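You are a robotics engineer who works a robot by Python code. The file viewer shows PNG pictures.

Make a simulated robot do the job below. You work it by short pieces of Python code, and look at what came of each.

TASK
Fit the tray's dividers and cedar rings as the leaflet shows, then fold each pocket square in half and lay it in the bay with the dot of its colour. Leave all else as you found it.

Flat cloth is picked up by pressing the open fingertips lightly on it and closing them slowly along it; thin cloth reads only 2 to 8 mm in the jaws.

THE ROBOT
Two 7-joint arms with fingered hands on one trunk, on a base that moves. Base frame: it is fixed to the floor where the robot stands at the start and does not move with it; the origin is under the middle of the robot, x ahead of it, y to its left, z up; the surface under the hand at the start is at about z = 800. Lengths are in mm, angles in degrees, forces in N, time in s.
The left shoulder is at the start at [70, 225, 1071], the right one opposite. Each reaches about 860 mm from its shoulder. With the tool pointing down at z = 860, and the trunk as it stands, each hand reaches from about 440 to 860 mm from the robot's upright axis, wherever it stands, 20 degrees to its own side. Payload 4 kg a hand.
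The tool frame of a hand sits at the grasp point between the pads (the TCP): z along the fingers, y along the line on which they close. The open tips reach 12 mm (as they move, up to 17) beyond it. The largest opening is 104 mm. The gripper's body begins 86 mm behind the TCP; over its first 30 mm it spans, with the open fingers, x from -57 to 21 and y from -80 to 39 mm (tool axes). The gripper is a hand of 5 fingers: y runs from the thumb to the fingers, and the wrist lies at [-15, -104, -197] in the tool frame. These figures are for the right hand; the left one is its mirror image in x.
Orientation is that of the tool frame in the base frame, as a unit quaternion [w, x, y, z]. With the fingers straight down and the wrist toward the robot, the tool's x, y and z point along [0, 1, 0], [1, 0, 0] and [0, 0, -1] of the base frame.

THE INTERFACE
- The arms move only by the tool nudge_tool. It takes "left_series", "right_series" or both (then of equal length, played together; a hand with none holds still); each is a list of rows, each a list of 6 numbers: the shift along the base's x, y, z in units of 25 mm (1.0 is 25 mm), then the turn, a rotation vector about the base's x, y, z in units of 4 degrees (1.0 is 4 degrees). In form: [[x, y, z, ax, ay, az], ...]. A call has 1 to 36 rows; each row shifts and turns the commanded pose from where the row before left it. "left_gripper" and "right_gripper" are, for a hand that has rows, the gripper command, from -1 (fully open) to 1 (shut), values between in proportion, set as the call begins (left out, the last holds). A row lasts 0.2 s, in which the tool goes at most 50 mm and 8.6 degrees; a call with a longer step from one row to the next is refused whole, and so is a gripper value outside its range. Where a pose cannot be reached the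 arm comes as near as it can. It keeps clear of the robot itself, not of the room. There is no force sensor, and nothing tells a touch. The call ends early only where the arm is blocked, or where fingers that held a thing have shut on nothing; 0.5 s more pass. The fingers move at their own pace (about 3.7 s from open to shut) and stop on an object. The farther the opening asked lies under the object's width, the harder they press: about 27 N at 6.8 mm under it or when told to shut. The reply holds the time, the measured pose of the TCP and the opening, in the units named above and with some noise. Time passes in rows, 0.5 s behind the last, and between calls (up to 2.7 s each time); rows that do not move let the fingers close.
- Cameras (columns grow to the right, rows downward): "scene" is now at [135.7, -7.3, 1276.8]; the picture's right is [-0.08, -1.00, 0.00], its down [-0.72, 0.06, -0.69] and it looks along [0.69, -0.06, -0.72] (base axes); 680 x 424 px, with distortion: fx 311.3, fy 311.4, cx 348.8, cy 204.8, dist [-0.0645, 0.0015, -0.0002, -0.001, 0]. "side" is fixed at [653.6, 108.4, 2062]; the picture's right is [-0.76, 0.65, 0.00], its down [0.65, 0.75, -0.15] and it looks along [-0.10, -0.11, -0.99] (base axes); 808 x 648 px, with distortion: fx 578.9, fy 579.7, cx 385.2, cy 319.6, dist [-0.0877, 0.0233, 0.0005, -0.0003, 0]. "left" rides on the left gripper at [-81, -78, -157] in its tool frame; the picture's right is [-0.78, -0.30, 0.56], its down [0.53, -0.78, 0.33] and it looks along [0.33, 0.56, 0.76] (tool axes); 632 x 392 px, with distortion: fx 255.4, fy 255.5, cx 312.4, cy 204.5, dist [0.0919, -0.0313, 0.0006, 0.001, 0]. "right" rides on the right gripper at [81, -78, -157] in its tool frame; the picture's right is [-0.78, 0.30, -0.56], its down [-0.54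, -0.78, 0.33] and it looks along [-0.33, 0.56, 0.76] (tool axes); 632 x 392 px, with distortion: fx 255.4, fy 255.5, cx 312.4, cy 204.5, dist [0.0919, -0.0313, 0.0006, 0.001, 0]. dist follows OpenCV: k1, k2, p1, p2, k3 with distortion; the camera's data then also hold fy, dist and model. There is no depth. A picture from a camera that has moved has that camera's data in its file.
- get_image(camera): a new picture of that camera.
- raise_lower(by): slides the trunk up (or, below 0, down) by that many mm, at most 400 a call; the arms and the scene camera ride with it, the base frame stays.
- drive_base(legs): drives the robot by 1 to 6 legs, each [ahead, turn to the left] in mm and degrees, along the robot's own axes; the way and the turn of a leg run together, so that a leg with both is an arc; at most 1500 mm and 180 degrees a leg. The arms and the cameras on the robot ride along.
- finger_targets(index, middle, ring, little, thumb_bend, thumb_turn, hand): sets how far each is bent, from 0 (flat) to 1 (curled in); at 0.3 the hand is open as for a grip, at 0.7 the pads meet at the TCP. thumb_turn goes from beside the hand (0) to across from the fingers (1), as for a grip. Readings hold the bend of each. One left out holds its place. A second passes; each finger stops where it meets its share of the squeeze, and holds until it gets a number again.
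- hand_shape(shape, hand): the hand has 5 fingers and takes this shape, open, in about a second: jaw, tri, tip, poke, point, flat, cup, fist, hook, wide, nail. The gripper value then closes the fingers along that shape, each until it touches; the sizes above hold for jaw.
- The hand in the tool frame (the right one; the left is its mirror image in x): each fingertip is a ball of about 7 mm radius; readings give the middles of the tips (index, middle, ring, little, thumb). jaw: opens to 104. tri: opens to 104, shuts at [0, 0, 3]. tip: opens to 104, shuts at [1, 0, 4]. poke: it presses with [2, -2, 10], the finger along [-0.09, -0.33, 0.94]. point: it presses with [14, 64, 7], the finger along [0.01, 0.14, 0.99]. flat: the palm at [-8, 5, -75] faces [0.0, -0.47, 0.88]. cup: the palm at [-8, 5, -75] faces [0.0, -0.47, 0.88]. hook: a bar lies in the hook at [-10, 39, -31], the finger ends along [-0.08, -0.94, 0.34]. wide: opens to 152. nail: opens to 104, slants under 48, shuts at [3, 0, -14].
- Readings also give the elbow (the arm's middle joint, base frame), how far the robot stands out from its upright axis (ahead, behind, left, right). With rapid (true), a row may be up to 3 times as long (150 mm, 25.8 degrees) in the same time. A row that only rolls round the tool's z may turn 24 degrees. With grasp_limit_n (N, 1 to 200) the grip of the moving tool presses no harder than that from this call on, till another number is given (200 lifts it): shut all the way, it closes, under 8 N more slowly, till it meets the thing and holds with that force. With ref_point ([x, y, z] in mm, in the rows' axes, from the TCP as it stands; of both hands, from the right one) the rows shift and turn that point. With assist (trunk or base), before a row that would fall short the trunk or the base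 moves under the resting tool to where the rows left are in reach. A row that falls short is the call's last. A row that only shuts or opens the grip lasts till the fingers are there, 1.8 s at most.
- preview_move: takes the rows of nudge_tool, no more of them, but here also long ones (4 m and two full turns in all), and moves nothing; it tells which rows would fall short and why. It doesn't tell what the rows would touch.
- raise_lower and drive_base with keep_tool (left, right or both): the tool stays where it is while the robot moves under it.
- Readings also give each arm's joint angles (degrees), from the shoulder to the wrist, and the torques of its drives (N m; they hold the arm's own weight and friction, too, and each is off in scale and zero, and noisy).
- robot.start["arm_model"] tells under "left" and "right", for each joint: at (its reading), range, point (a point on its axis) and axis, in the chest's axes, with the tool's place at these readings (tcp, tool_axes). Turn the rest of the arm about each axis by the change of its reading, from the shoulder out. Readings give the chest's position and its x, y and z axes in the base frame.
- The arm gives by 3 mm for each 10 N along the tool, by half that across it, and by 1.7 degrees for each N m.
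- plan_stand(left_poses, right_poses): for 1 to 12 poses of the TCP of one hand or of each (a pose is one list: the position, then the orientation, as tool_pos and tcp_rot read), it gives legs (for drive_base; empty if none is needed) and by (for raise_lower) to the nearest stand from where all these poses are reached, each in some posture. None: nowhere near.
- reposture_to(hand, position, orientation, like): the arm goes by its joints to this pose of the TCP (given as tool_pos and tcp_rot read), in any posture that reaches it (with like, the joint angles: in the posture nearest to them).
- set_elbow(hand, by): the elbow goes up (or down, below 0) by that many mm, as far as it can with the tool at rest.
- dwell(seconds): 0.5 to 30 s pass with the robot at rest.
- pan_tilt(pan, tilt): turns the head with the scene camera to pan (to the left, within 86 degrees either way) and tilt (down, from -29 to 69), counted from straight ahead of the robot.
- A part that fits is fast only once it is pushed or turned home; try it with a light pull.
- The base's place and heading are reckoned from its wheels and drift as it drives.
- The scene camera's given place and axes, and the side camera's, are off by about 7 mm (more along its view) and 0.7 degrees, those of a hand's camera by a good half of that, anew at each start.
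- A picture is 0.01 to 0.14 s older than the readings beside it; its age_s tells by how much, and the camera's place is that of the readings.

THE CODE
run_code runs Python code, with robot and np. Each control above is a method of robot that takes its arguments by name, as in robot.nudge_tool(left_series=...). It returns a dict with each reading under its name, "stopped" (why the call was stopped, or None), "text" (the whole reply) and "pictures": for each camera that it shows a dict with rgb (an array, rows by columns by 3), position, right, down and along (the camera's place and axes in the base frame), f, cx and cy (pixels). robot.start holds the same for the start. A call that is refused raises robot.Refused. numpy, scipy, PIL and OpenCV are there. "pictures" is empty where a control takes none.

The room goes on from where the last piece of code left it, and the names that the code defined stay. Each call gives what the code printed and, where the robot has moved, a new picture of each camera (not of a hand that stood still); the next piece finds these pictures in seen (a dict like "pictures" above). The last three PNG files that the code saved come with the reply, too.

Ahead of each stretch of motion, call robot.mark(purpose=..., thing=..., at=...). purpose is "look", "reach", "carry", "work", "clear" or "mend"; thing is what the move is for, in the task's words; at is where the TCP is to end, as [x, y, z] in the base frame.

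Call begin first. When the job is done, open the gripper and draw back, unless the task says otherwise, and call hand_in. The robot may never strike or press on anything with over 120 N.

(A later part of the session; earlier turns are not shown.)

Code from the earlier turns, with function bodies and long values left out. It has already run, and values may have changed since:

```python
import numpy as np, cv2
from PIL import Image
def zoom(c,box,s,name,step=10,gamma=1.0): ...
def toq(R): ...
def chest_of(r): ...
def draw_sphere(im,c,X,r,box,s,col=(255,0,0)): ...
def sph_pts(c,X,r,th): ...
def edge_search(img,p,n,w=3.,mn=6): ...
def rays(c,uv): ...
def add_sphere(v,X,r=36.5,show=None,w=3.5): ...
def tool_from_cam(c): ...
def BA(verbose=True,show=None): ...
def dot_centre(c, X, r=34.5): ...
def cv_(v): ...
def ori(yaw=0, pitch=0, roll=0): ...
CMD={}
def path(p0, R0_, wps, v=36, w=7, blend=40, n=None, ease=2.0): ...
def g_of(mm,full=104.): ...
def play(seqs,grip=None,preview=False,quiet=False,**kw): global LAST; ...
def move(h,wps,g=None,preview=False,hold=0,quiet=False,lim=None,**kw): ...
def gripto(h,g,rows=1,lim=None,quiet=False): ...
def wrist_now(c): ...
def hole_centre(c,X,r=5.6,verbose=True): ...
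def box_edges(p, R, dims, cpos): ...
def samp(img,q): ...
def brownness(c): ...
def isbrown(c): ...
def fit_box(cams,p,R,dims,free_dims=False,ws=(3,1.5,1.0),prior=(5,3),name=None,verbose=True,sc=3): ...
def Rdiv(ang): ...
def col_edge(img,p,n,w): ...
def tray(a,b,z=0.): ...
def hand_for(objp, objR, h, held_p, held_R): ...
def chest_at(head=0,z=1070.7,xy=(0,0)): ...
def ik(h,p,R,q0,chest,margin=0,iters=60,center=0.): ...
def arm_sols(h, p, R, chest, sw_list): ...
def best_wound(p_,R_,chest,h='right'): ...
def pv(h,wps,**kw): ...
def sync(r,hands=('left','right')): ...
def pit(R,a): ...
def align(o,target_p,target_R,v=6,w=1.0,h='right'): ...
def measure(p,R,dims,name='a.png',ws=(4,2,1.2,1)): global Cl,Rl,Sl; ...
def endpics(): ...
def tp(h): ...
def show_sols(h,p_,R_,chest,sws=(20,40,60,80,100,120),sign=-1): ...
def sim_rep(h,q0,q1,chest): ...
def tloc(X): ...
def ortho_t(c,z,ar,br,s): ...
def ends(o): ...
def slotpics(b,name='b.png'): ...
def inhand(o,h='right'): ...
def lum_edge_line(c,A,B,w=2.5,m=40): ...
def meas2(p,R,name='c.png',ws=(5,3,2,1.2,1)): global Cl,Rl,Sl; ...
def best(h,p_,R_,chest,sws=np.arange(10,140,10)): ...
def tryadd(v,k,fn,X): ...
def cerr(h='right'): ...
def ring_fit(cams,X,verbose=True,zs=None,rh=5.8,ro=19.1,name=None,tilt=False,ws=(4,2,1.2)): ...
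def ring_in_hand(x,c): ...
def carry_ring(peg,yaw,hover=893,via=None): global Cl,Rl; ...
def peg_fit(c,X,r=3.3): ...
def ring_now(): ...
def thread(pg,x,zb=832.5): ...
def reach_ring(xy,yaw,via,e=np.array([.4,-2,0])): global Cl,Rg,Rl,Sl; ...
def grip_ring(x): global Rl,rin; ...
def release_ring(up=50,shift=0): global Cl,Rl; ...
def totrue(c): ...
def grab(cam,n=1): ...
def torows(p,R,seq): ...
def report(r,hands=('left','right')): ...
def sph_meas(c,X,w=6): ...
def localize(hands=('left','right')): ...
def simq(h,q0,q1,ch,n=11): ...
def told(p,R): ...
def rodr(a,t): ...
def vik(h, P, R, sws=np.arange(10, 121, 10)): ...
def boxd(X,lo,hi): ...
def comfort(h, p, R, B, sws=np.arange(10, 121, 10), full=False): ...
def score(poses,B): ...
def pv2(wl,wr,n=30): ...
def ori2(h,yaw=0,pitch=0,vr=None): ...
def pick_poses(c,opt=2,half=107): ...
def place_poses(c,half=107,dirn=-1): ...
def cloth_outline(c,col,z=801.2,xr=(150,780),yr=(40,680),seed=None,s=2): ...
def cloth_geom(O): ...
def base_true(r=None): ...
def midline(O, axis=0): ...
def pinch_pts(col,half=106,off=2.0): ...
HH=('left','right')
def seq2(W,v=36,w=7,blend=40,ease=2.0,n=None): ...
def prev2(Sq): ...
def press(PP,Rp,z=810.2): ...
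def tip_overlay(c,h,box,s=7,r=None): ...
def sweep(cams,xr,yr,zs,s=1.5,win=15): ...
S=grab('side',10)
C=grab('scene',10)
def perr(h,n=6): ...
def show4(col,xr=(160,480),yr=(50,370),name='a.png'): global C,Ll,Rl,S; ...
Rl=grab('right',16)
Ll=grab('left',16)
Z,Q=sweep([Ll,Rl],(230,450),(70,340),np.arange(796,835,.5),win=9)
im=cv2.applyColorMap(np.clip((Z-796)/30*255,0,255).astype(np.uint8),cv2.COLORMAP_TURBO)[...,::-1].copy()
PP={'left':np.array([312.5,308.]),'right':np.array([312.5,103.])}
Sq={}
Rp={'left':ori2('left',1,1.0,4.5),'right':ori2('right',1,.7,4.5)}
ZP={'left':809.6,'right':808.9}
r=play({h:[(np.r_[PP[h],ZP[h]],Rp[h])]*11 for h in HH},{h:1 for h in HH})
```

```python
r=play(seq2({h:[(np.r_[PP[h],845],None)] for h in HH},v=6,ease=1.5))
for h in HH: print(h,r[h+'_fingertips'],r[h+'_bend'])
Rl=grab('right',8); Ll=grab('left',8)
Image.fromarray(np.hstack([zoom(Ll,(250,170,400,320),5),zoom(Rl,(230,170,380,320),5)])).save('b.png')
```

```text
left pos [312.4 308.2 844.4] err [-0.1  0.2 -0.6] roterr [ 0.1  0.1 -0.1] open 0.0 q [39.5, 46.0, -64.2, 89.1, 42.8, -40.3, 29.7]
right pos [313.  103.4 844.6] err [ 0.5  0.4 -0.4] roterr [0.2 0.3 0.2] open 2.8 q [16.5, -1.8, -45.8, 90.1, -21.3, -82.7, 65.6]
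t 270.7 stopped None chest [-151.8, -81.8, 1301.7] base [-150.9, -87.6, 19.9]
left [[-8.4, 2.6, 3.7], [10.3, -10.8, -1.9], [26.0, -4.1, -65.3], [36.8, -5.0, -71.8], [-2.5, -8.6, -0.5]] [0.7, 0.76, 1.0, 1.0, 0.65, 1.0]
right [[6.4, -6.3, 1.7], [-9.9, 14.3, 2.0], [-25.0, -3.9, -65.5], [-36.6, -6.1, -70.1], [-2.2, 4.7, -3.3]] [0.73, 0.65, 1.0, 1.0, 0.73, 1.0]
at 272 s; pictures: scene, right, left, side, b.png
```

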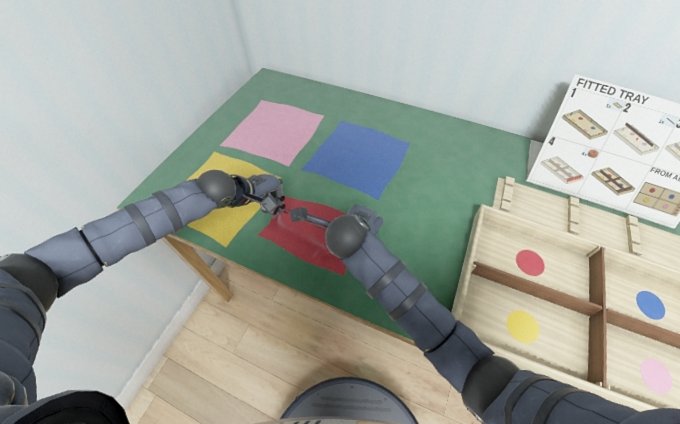

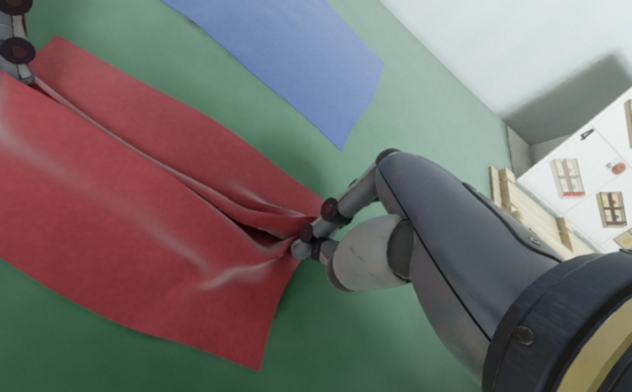

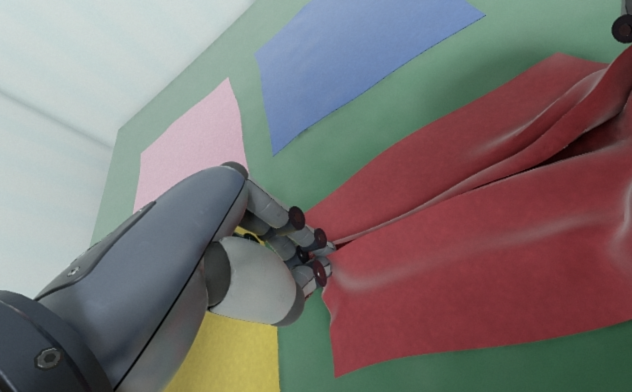

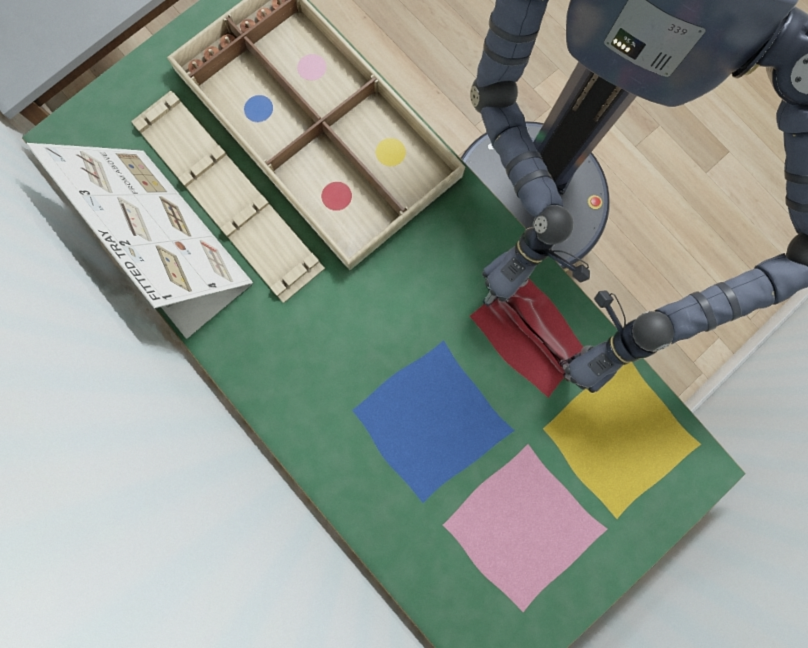

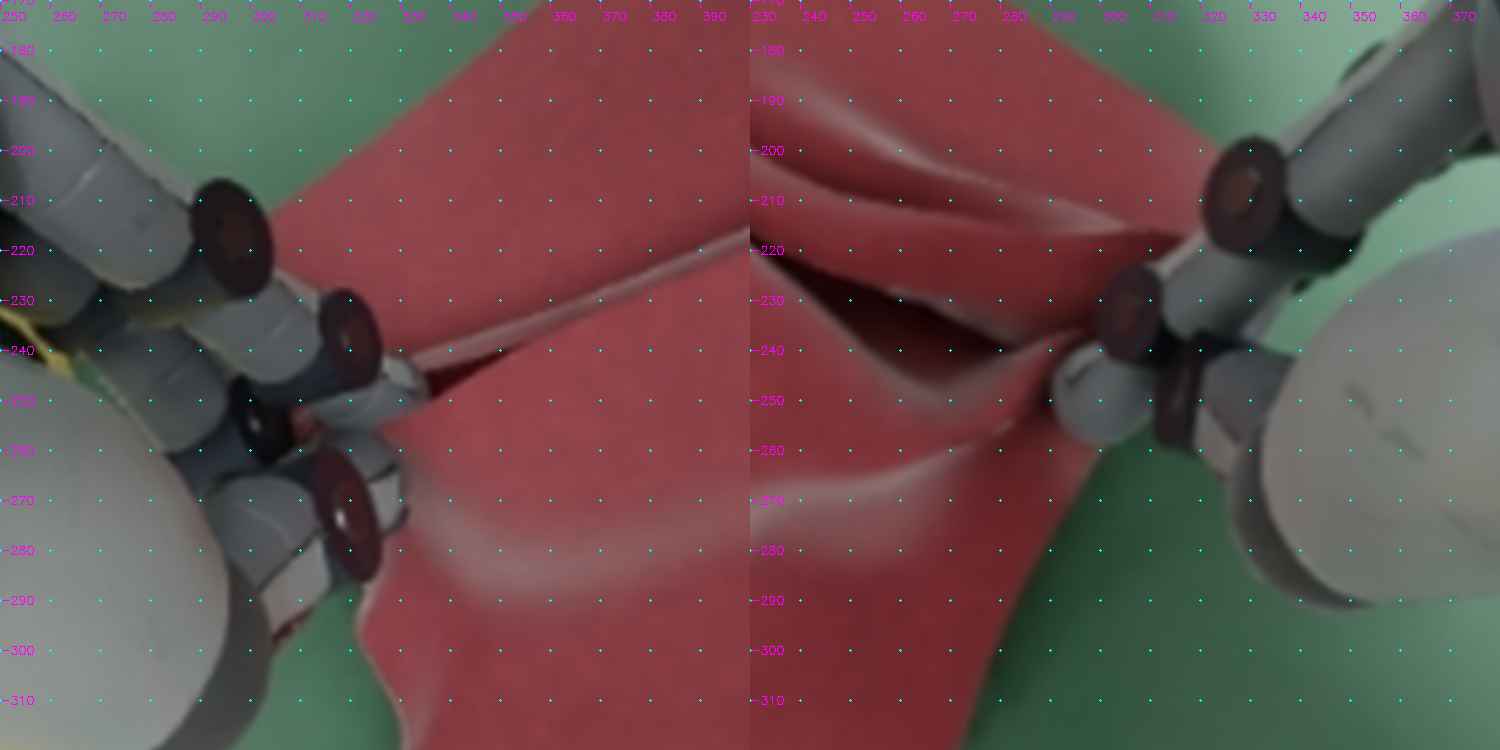

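```python
show4('red')
Rl=grab('right',16); Ll=grab('left',16)
Z,Q=sweep([Ll,Rl],(200,420),(70,340),np.arange(796,850,.5),win=9)
im=cv2.applyColorMap(np.clip((Z-796)/50*255,0,255).astype(np.uint8),cv2.COLORMAP_TURBO)[...,::-1].copy(); im[Q<.3]=0
Image.fromarray(cv2.resize(im,None,fx=2.5,fy=2.5,interpolation=cv2.INTER_NEAREST)).save('b.png')
for y in (150,170,200,230,260):
    j=int((340-y)*1.5); print(y,[int(round(Z[int((420-x)*1.5),j]-800)) if Q[int((420-x)*1.5),j]>.3 else None for x in range(230,400,6)])
Image.fromarray(np.hstack([zoom(S,(455,260,605,410),5),zoom(C,(240,170,390,320),5)])).save('c.png')
```

```text
150 [None, None, None, None, 12, 10, 8, 10, 14, 16, 49, 34, 32, 24, 18, 14, 22, 18, 12, 6, -2, -4, -1, -1, 0, 0, 32, 28, 4]
170 [None, None, 14, 49, 4, 8, 8, 8, 8, -3, 50, 46, 44, 36, 26, 19, 10, 1, -1, -4, -2, -4, 0, -1, -2, -2, -1, -2, 4]
200 [-3, -2, -2, -2, -2, -2, -2, 0, 2, 8, 22, 26, 28, 29, 23, 16, 9, 5, 4, 0, -2, -4, -4, 0, -1, -1, -1, -1, -2]
230 [-4, -3, -2, -2, -2, -2, -2, -2, 0, 4, 12, 18, 24, 28, 22, 12, 7, 6, 3, -2, -2, -2, -2, -2, -2, 0, -2, -2, -4]
260 [None, -4, None, -4, 21, None, -3, -2, 0, 2, 16, 22, 28, 34, 50, 42, 28, 0, -4, -3, -3, -2, -2, -3, -2, -2, -2, -4, -4]
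at 272 s; pictures: a.png, b.png, c.png
```

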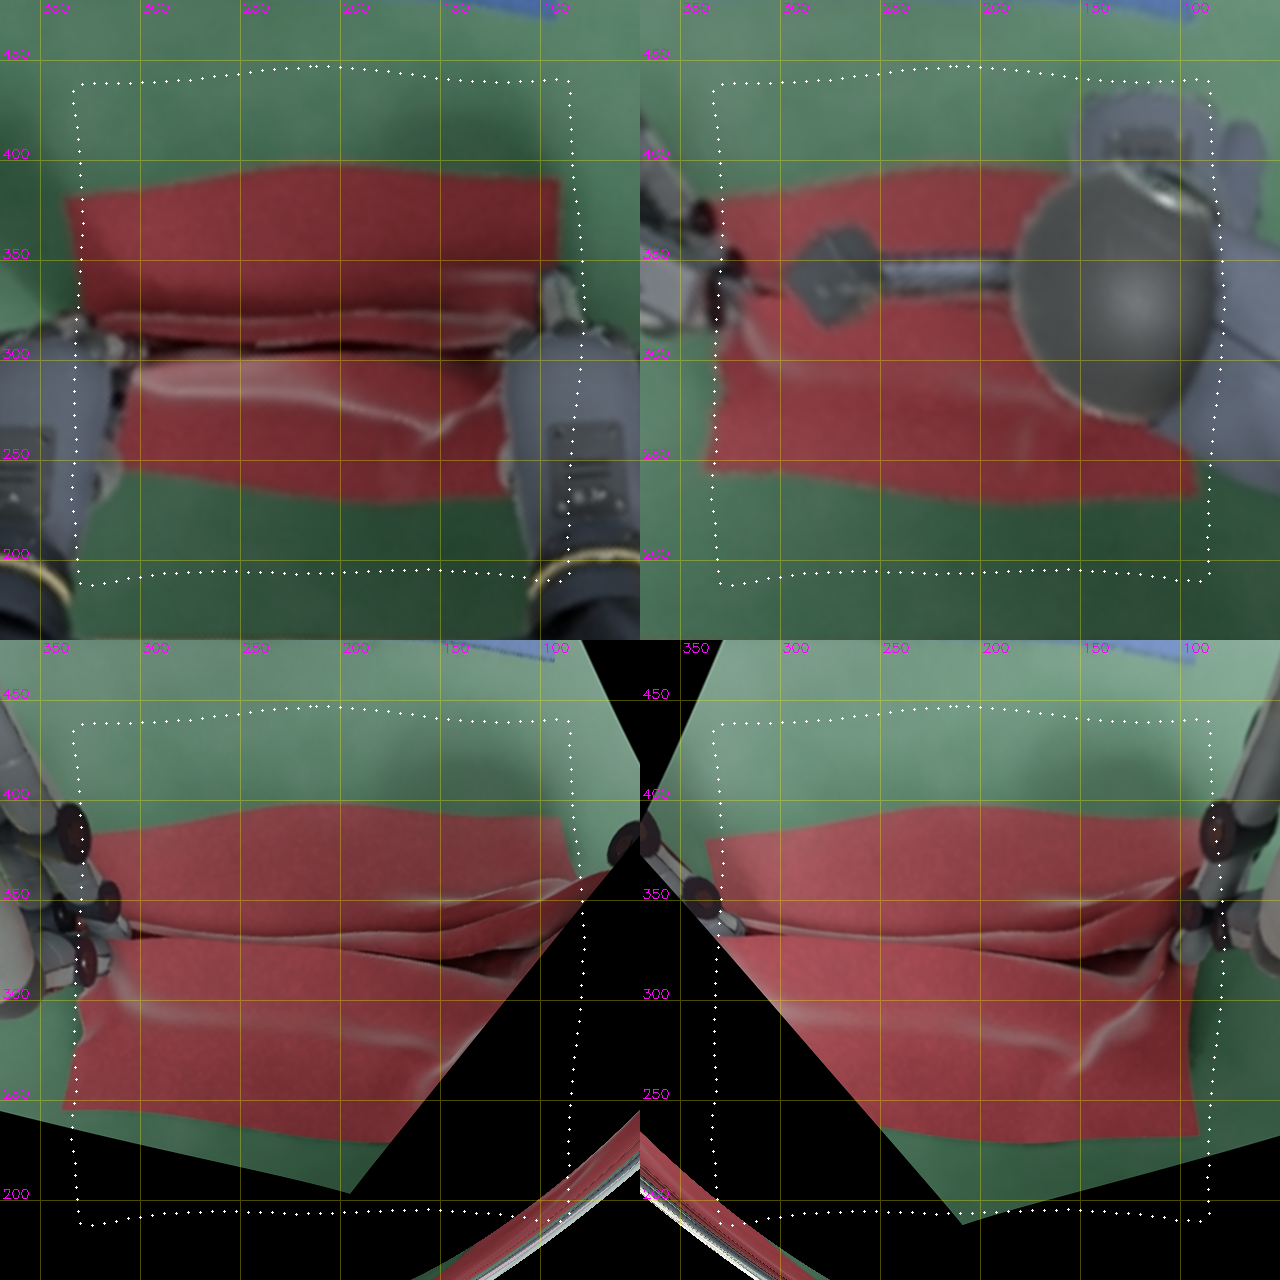

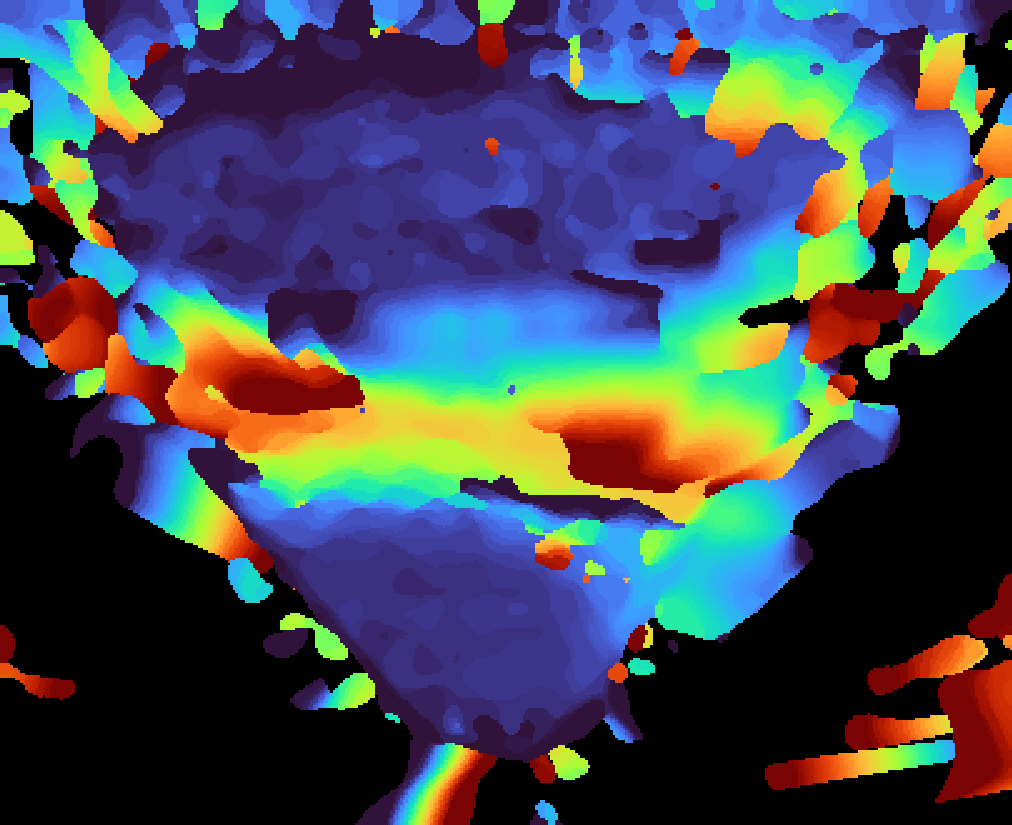

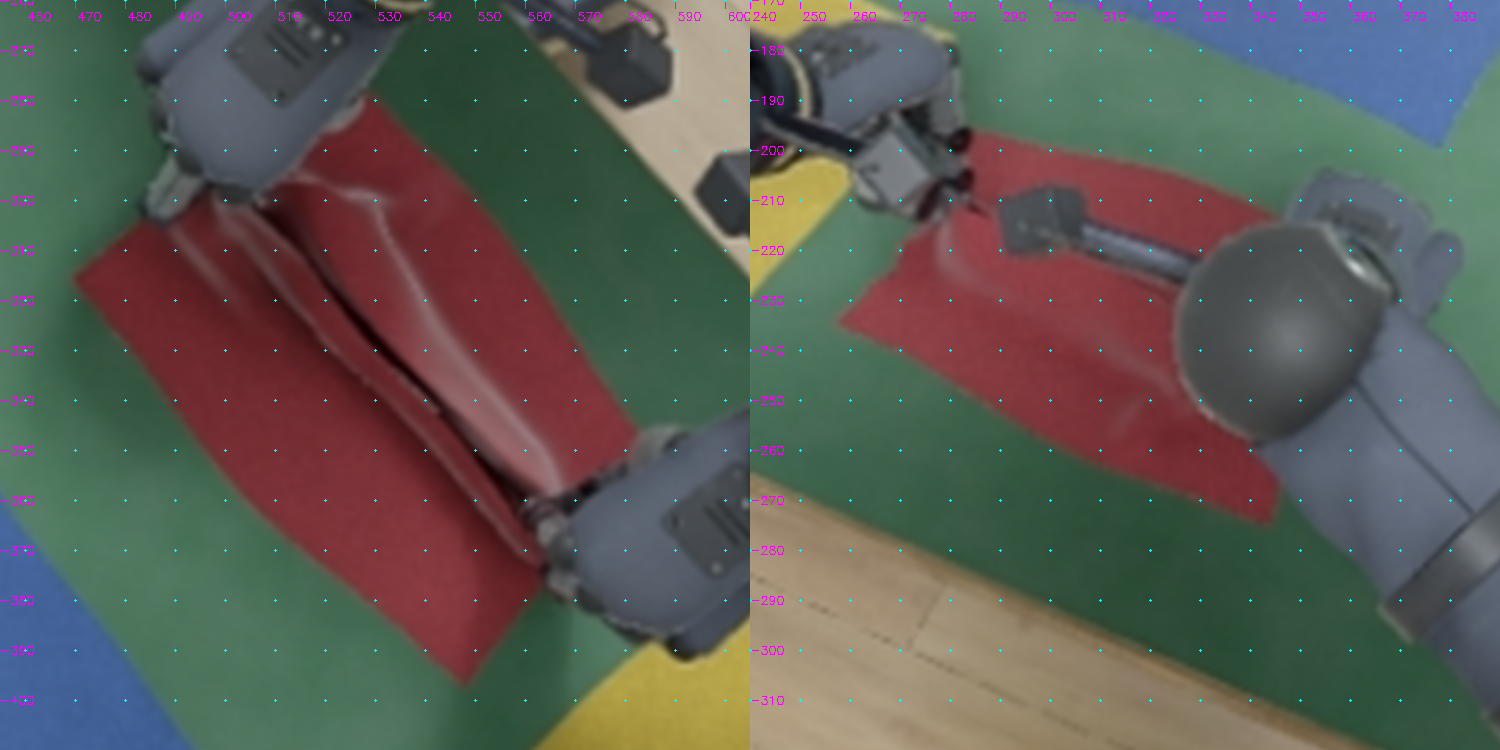

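```python
robot.mark(purpose='mend',thing='red pocket square',at=[312.5,103.,811.])
Rp={'left':ori2('left',1,.3,4.5),'right':ori2('right',1,.2,4.5)}
r=play(seq2({h:[(np.r_[PP[h],815],Rp[h])] for h in HH},v=9,ease=1),quiet=True)
Z0={'left':811.0,'right':810.4}; Z1={'left':809.9,'right':809.1}
Sq={h:[(np.r_[PP[h],813],Rp[h])]+[(np.r_[PP[h],Z0[h]+(Z1[h]-Z0[h])*max(0,(i-8)/10)],ori2(h,1,.3+.6*max(0,(i-8)/10),4.5)) for i in range(19)] for h in HH}
r=play(Sq,{h:-1 for h in HH})
for h in HH: print(h,perr(h,2),r[h+'_fingertips'])
show4('red')
```

```text
left pos [313.9 308.2 811.1] err [1.4 0.2 1.2] roterr [-0.  -0.7 -0.2] open 95.2 q [37.4, 43.4, -64.6, 83.5, 41.5, -35.3, 28.2]
right pos [312.4 102.9 809.7] err [-0.1 -0.1  0.6] roterr [ 0.1 -0.   0.2] open 94.5 q [15.3, -1.8, -46.4, 84.6, -23.2, -76.9, 68.7]
t 277.7 stopped None chest [-152.2, -82.2, 1301.7] base [-150.9, -87.5, 19.9]
left (array([ 0.95, -0.  ,  1.82]), array([ 0.02, -0.76, -0.06])) [[-8.8, 58.9, 3.1], [8.7, 58.1, 3.0], [24.1, -6.9, -55.4], [36.3, -7.9, -61.9], [-0.1, -59.9, 1.5]]
right (array([ 0.14, -0.26,  0.77]), array([ 0.1 , -0.32,  0.1 ])) [[8.6, 59.0, 2.1], [-8.7, 58.7, 3.4], [-25.3, -6.3, -54.8], [-36.1, -8.0, -62.4], [0.2, -60.9, 0.6]]
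at 295 s; pictures: scene, right, left, side, a.png
```

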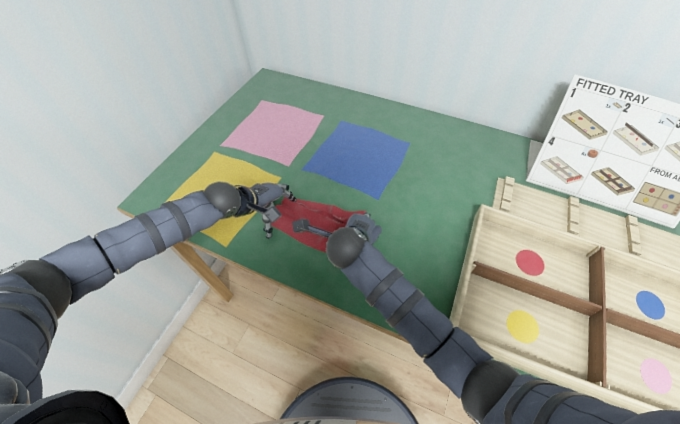

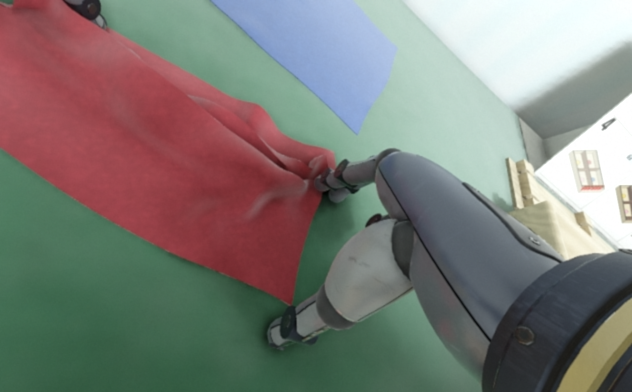

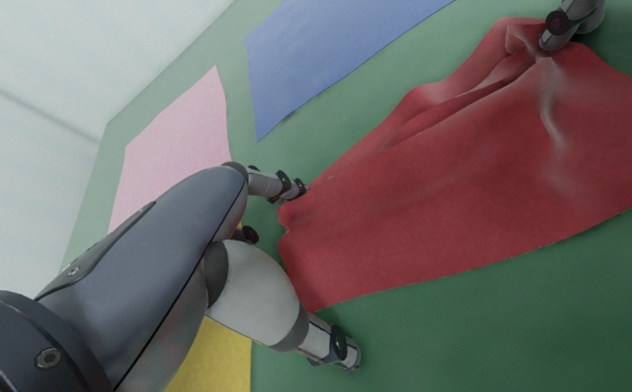

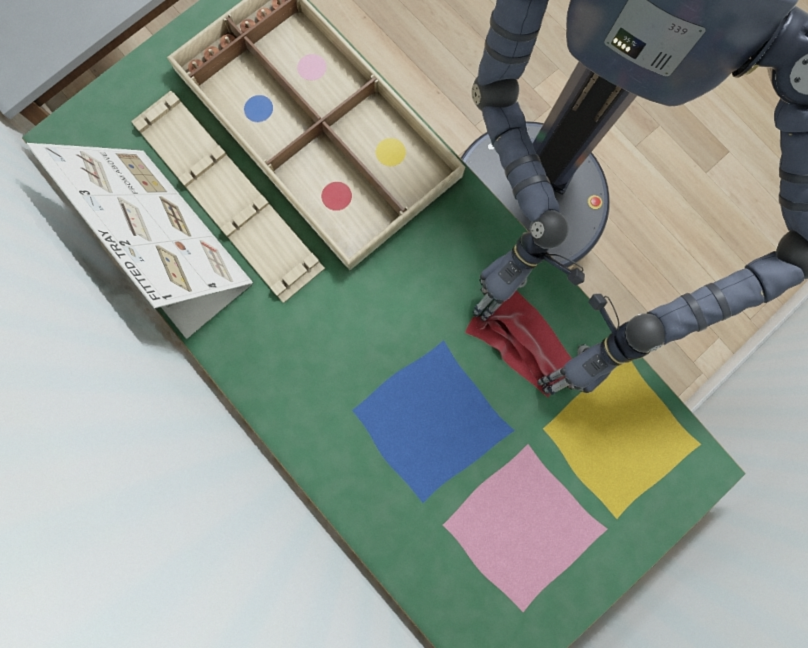

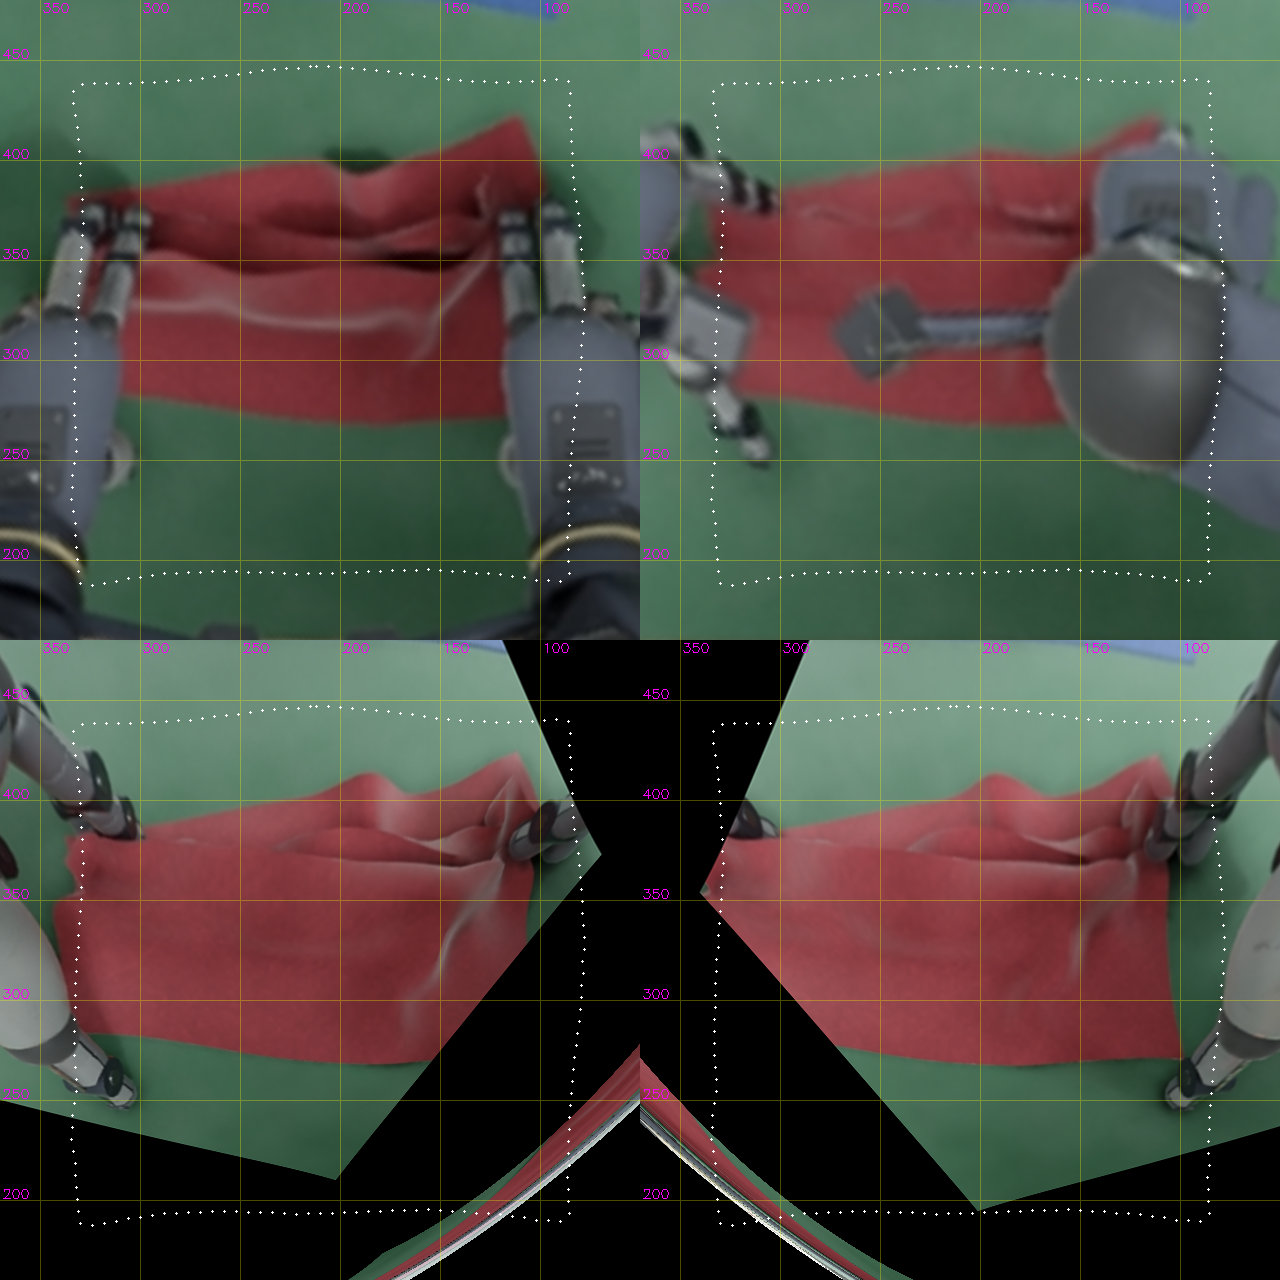

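```python
robot.mark(purpose='mend',thing='red pocket square',at=[312.5,103.,845.])
r=play(seq2({h:[(np.r_[PP[h],845],None)] for h in HH},v=12,ease=1))
show4('red')
Image.fromarray(np.hstack([zoom(Ll,(230,120,430,320),4),zoom(Rl,(200,120,400,320),4)])).save('b.png')
```

```text
left pos [312.2 308.3 844.5] err [-0.3  0.3 -0.5] roterr [-0.1 -0.1 -0.1] open 96.4 q [39.0, 46.0, -63.5, 89.0, 43.0, -40.2, 29.2]
right pos [312.5 102.8 844.9] err [-0.  -0.2 -0.1] roterr [0.1 0.1 0.2] open 95.2 q [16.5, -1.5, -46.3, 90.3, -21.5, -82.8, 66.0]
t 297.3 stopped None chest [-152.0, -81.8, 1301.9] base [-150.9, -87.5, 19.9]
at 312 s; pictures: scene, right, left, side, a.png, b.png
```

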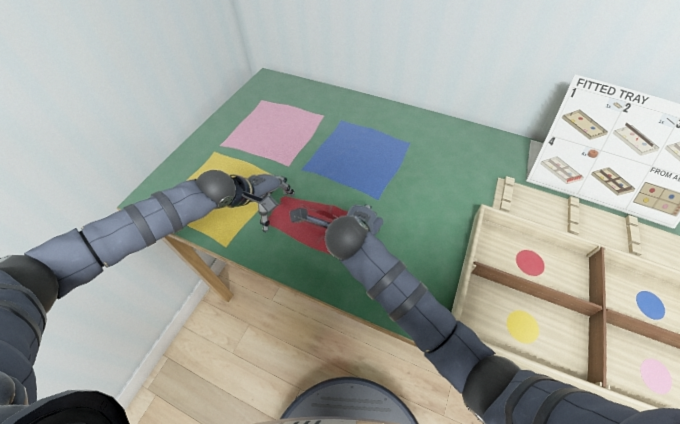

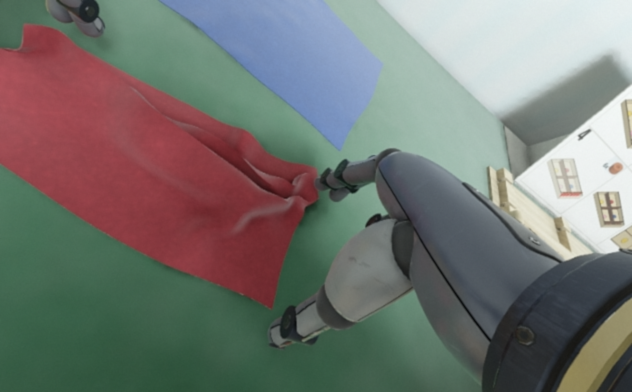

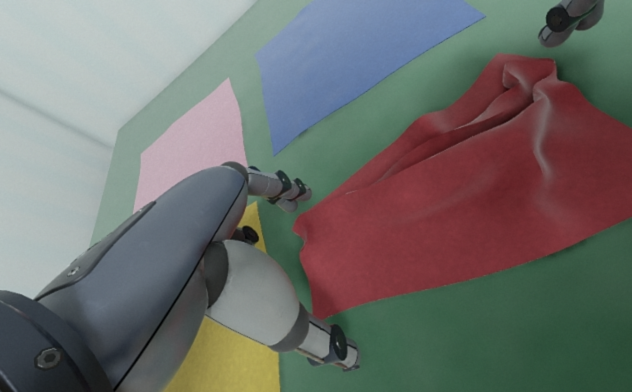

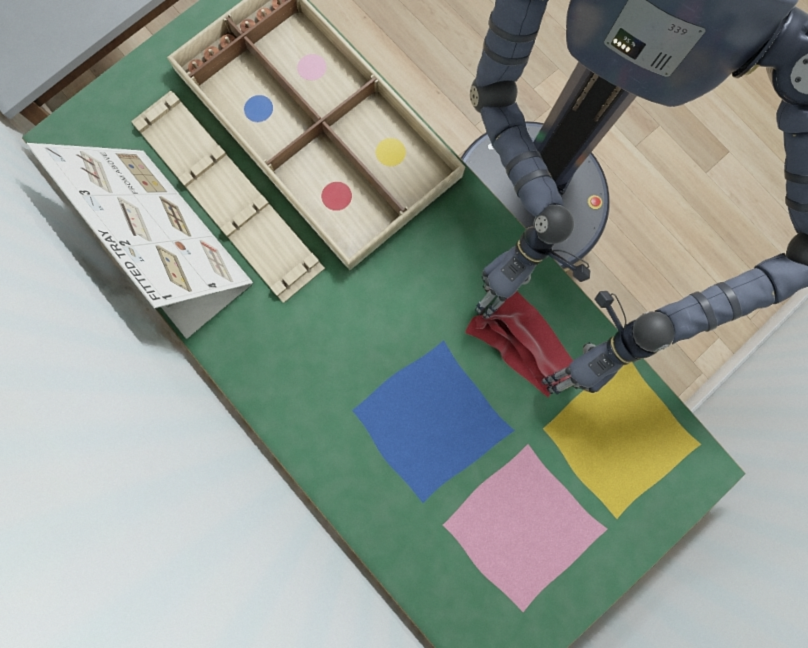

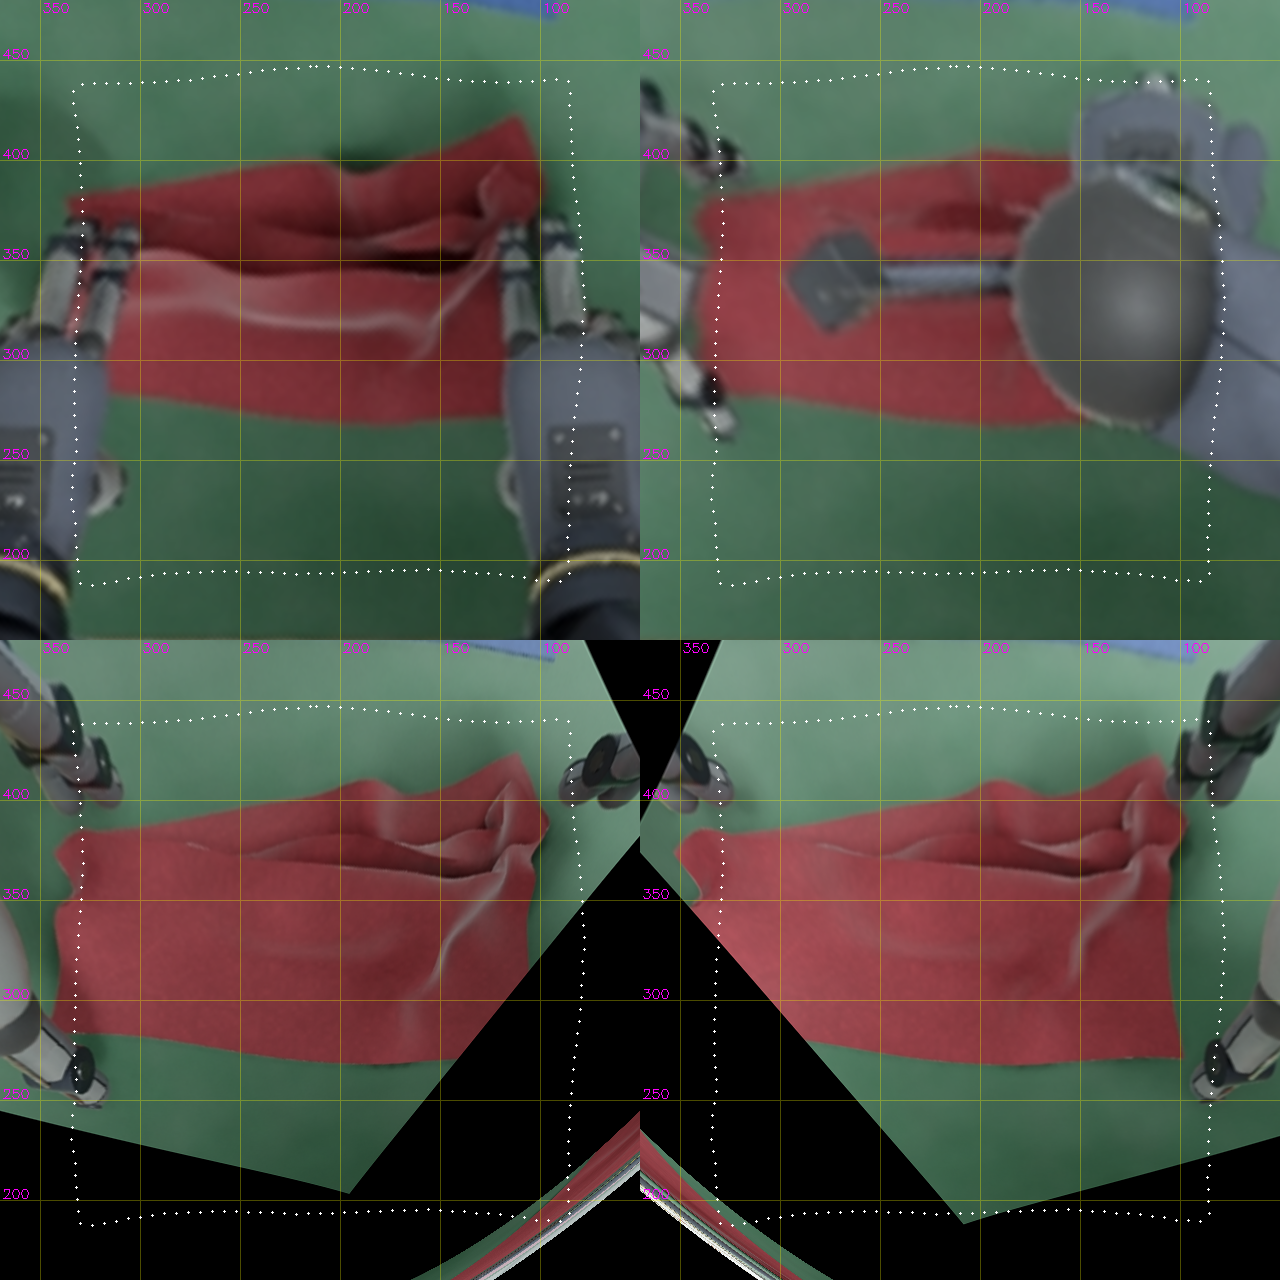

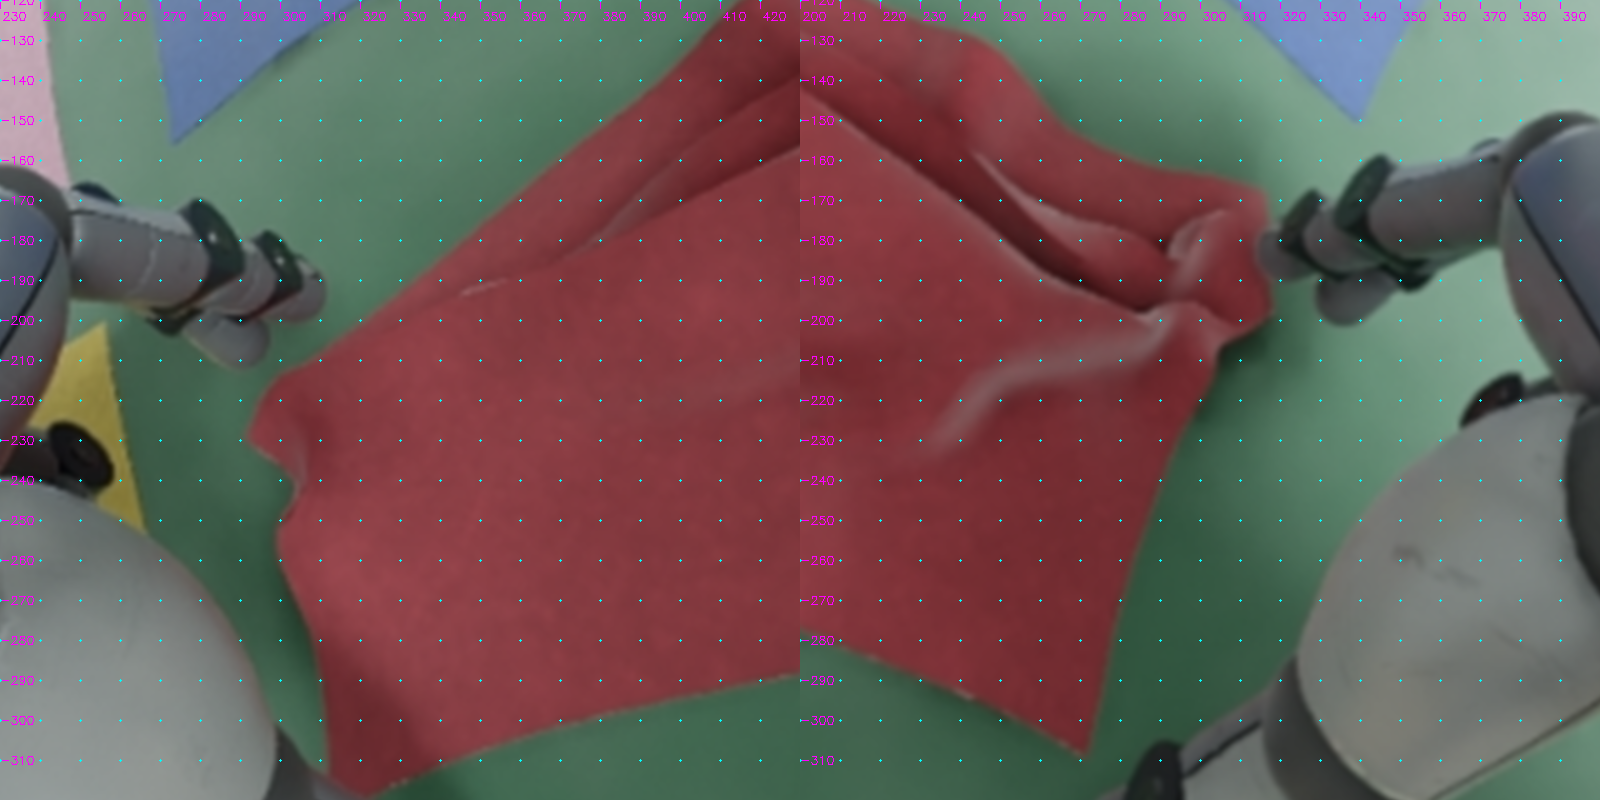

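```python
FLOOR={'left':800.9,'right':800.3}
def finger_pose(h,xy,up,yaw=0,pitch=-5,vr=4.5,tip=(0,30,3.6)):
    # TCP pose that puts the index/middle tips at xy, their bottoms 'up' mm over the cloth
    R=ori2(h,yaw,pitch,vr); return np.r_[xy,FLOOR[h]+6.7+.6+up]-R.apply(tip),R
A={'left':np.array([303.,322]),'right':np.array([293.,121])}; Bq={'left':np.array([191.,320]),'right':np.array([190.,114])}
W={h:[finger_pose(h,A[h]+[25,0],32),finger_pose(h,A[h],12),finger_pose(h,A[h],4)] for h in HH}
Sq=seq2(W,v=14,blend=12,n=11)
for h in HH: Sq[h]+=path(*Sq[h][-1],[finger_pose(h,A[h],-1.3)],n=3,ease=1)
S2={h:path(*Sq[h][-1],[finger_pose(h,Bq[h],-1.3)],n=12,ease=2) for h in HH}
t=prev2({h:Sq[h]+S2[h] for h in HH}); print(t); assert 'every row' in t[1]
robot.mark(purpose='mend',thing='red pocket square',at=[160.,114.,813.])
r=play(Sq,{h:g_of(46) for h in HH})
if not r['stopped']:
    for h in HH: print(h,r[h+'_fingertips'])
    r=play(S2)
show4('red',xr=(140,460))
```

```text
(26, 'every row is in reach')
left pos [273.7 322.  814.7] err [ 0.3 -0.2  1.6] roterr [-0.  -0.3 -0. ] open 45.8 q [37.7, 48.3, -65.6, 87.8, 48.3, -40.5, 24.5]
right pos [263.9 120.9 814.4] err [0.5 0.2 1.9] roterr [ 0.1 -0.1  0. ] open 45.8 q [20.1, -0.3, -56.8, 86.3, -13.6, -86.1, 77.6]
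t 317.9 stopped None chest [-152.4, -82.3, 1301.7] base [-150.9, -87.5, 19.9]
left [[-8.9, 28.8, 3.9], [9.4, 29.6, 4.2], [24.1, -6.9, -55.4], [36.3, -7.9, -61.9], [-0.8, -30.6, 3.1]]
right [[8.5, 29.9, 3.4], [-9.3, 31.2, 3.5], [-25.3, -6.3, -54.8], [-36.1, -8.0, -62.4], [-0.1, -31.2, 3.0]]
left pos [164.6 320.  815. ] err [ 3.2 -0.3  1.9] roterr [-0.1 -0.7 -0.2] open 46.2 q [24.7, 63.6, -64.0, 106.0, 37.0, -34.8, 37.0]
right pos [162.4 114.8 814.8] err [2.  1.1 2.3] roterr [ 0.2 -0.1  0.2] open 46.0 q [10.9, -1.0, -65.0, 95.4, -22.3, -93.3, 83.6]
t 320.7 stopped None chest [-151.6, -82.4, 1301.7] base [-150.9, -87.5, 19.9]
at 321 s; pictures: scene, right, left, side, a.png
```

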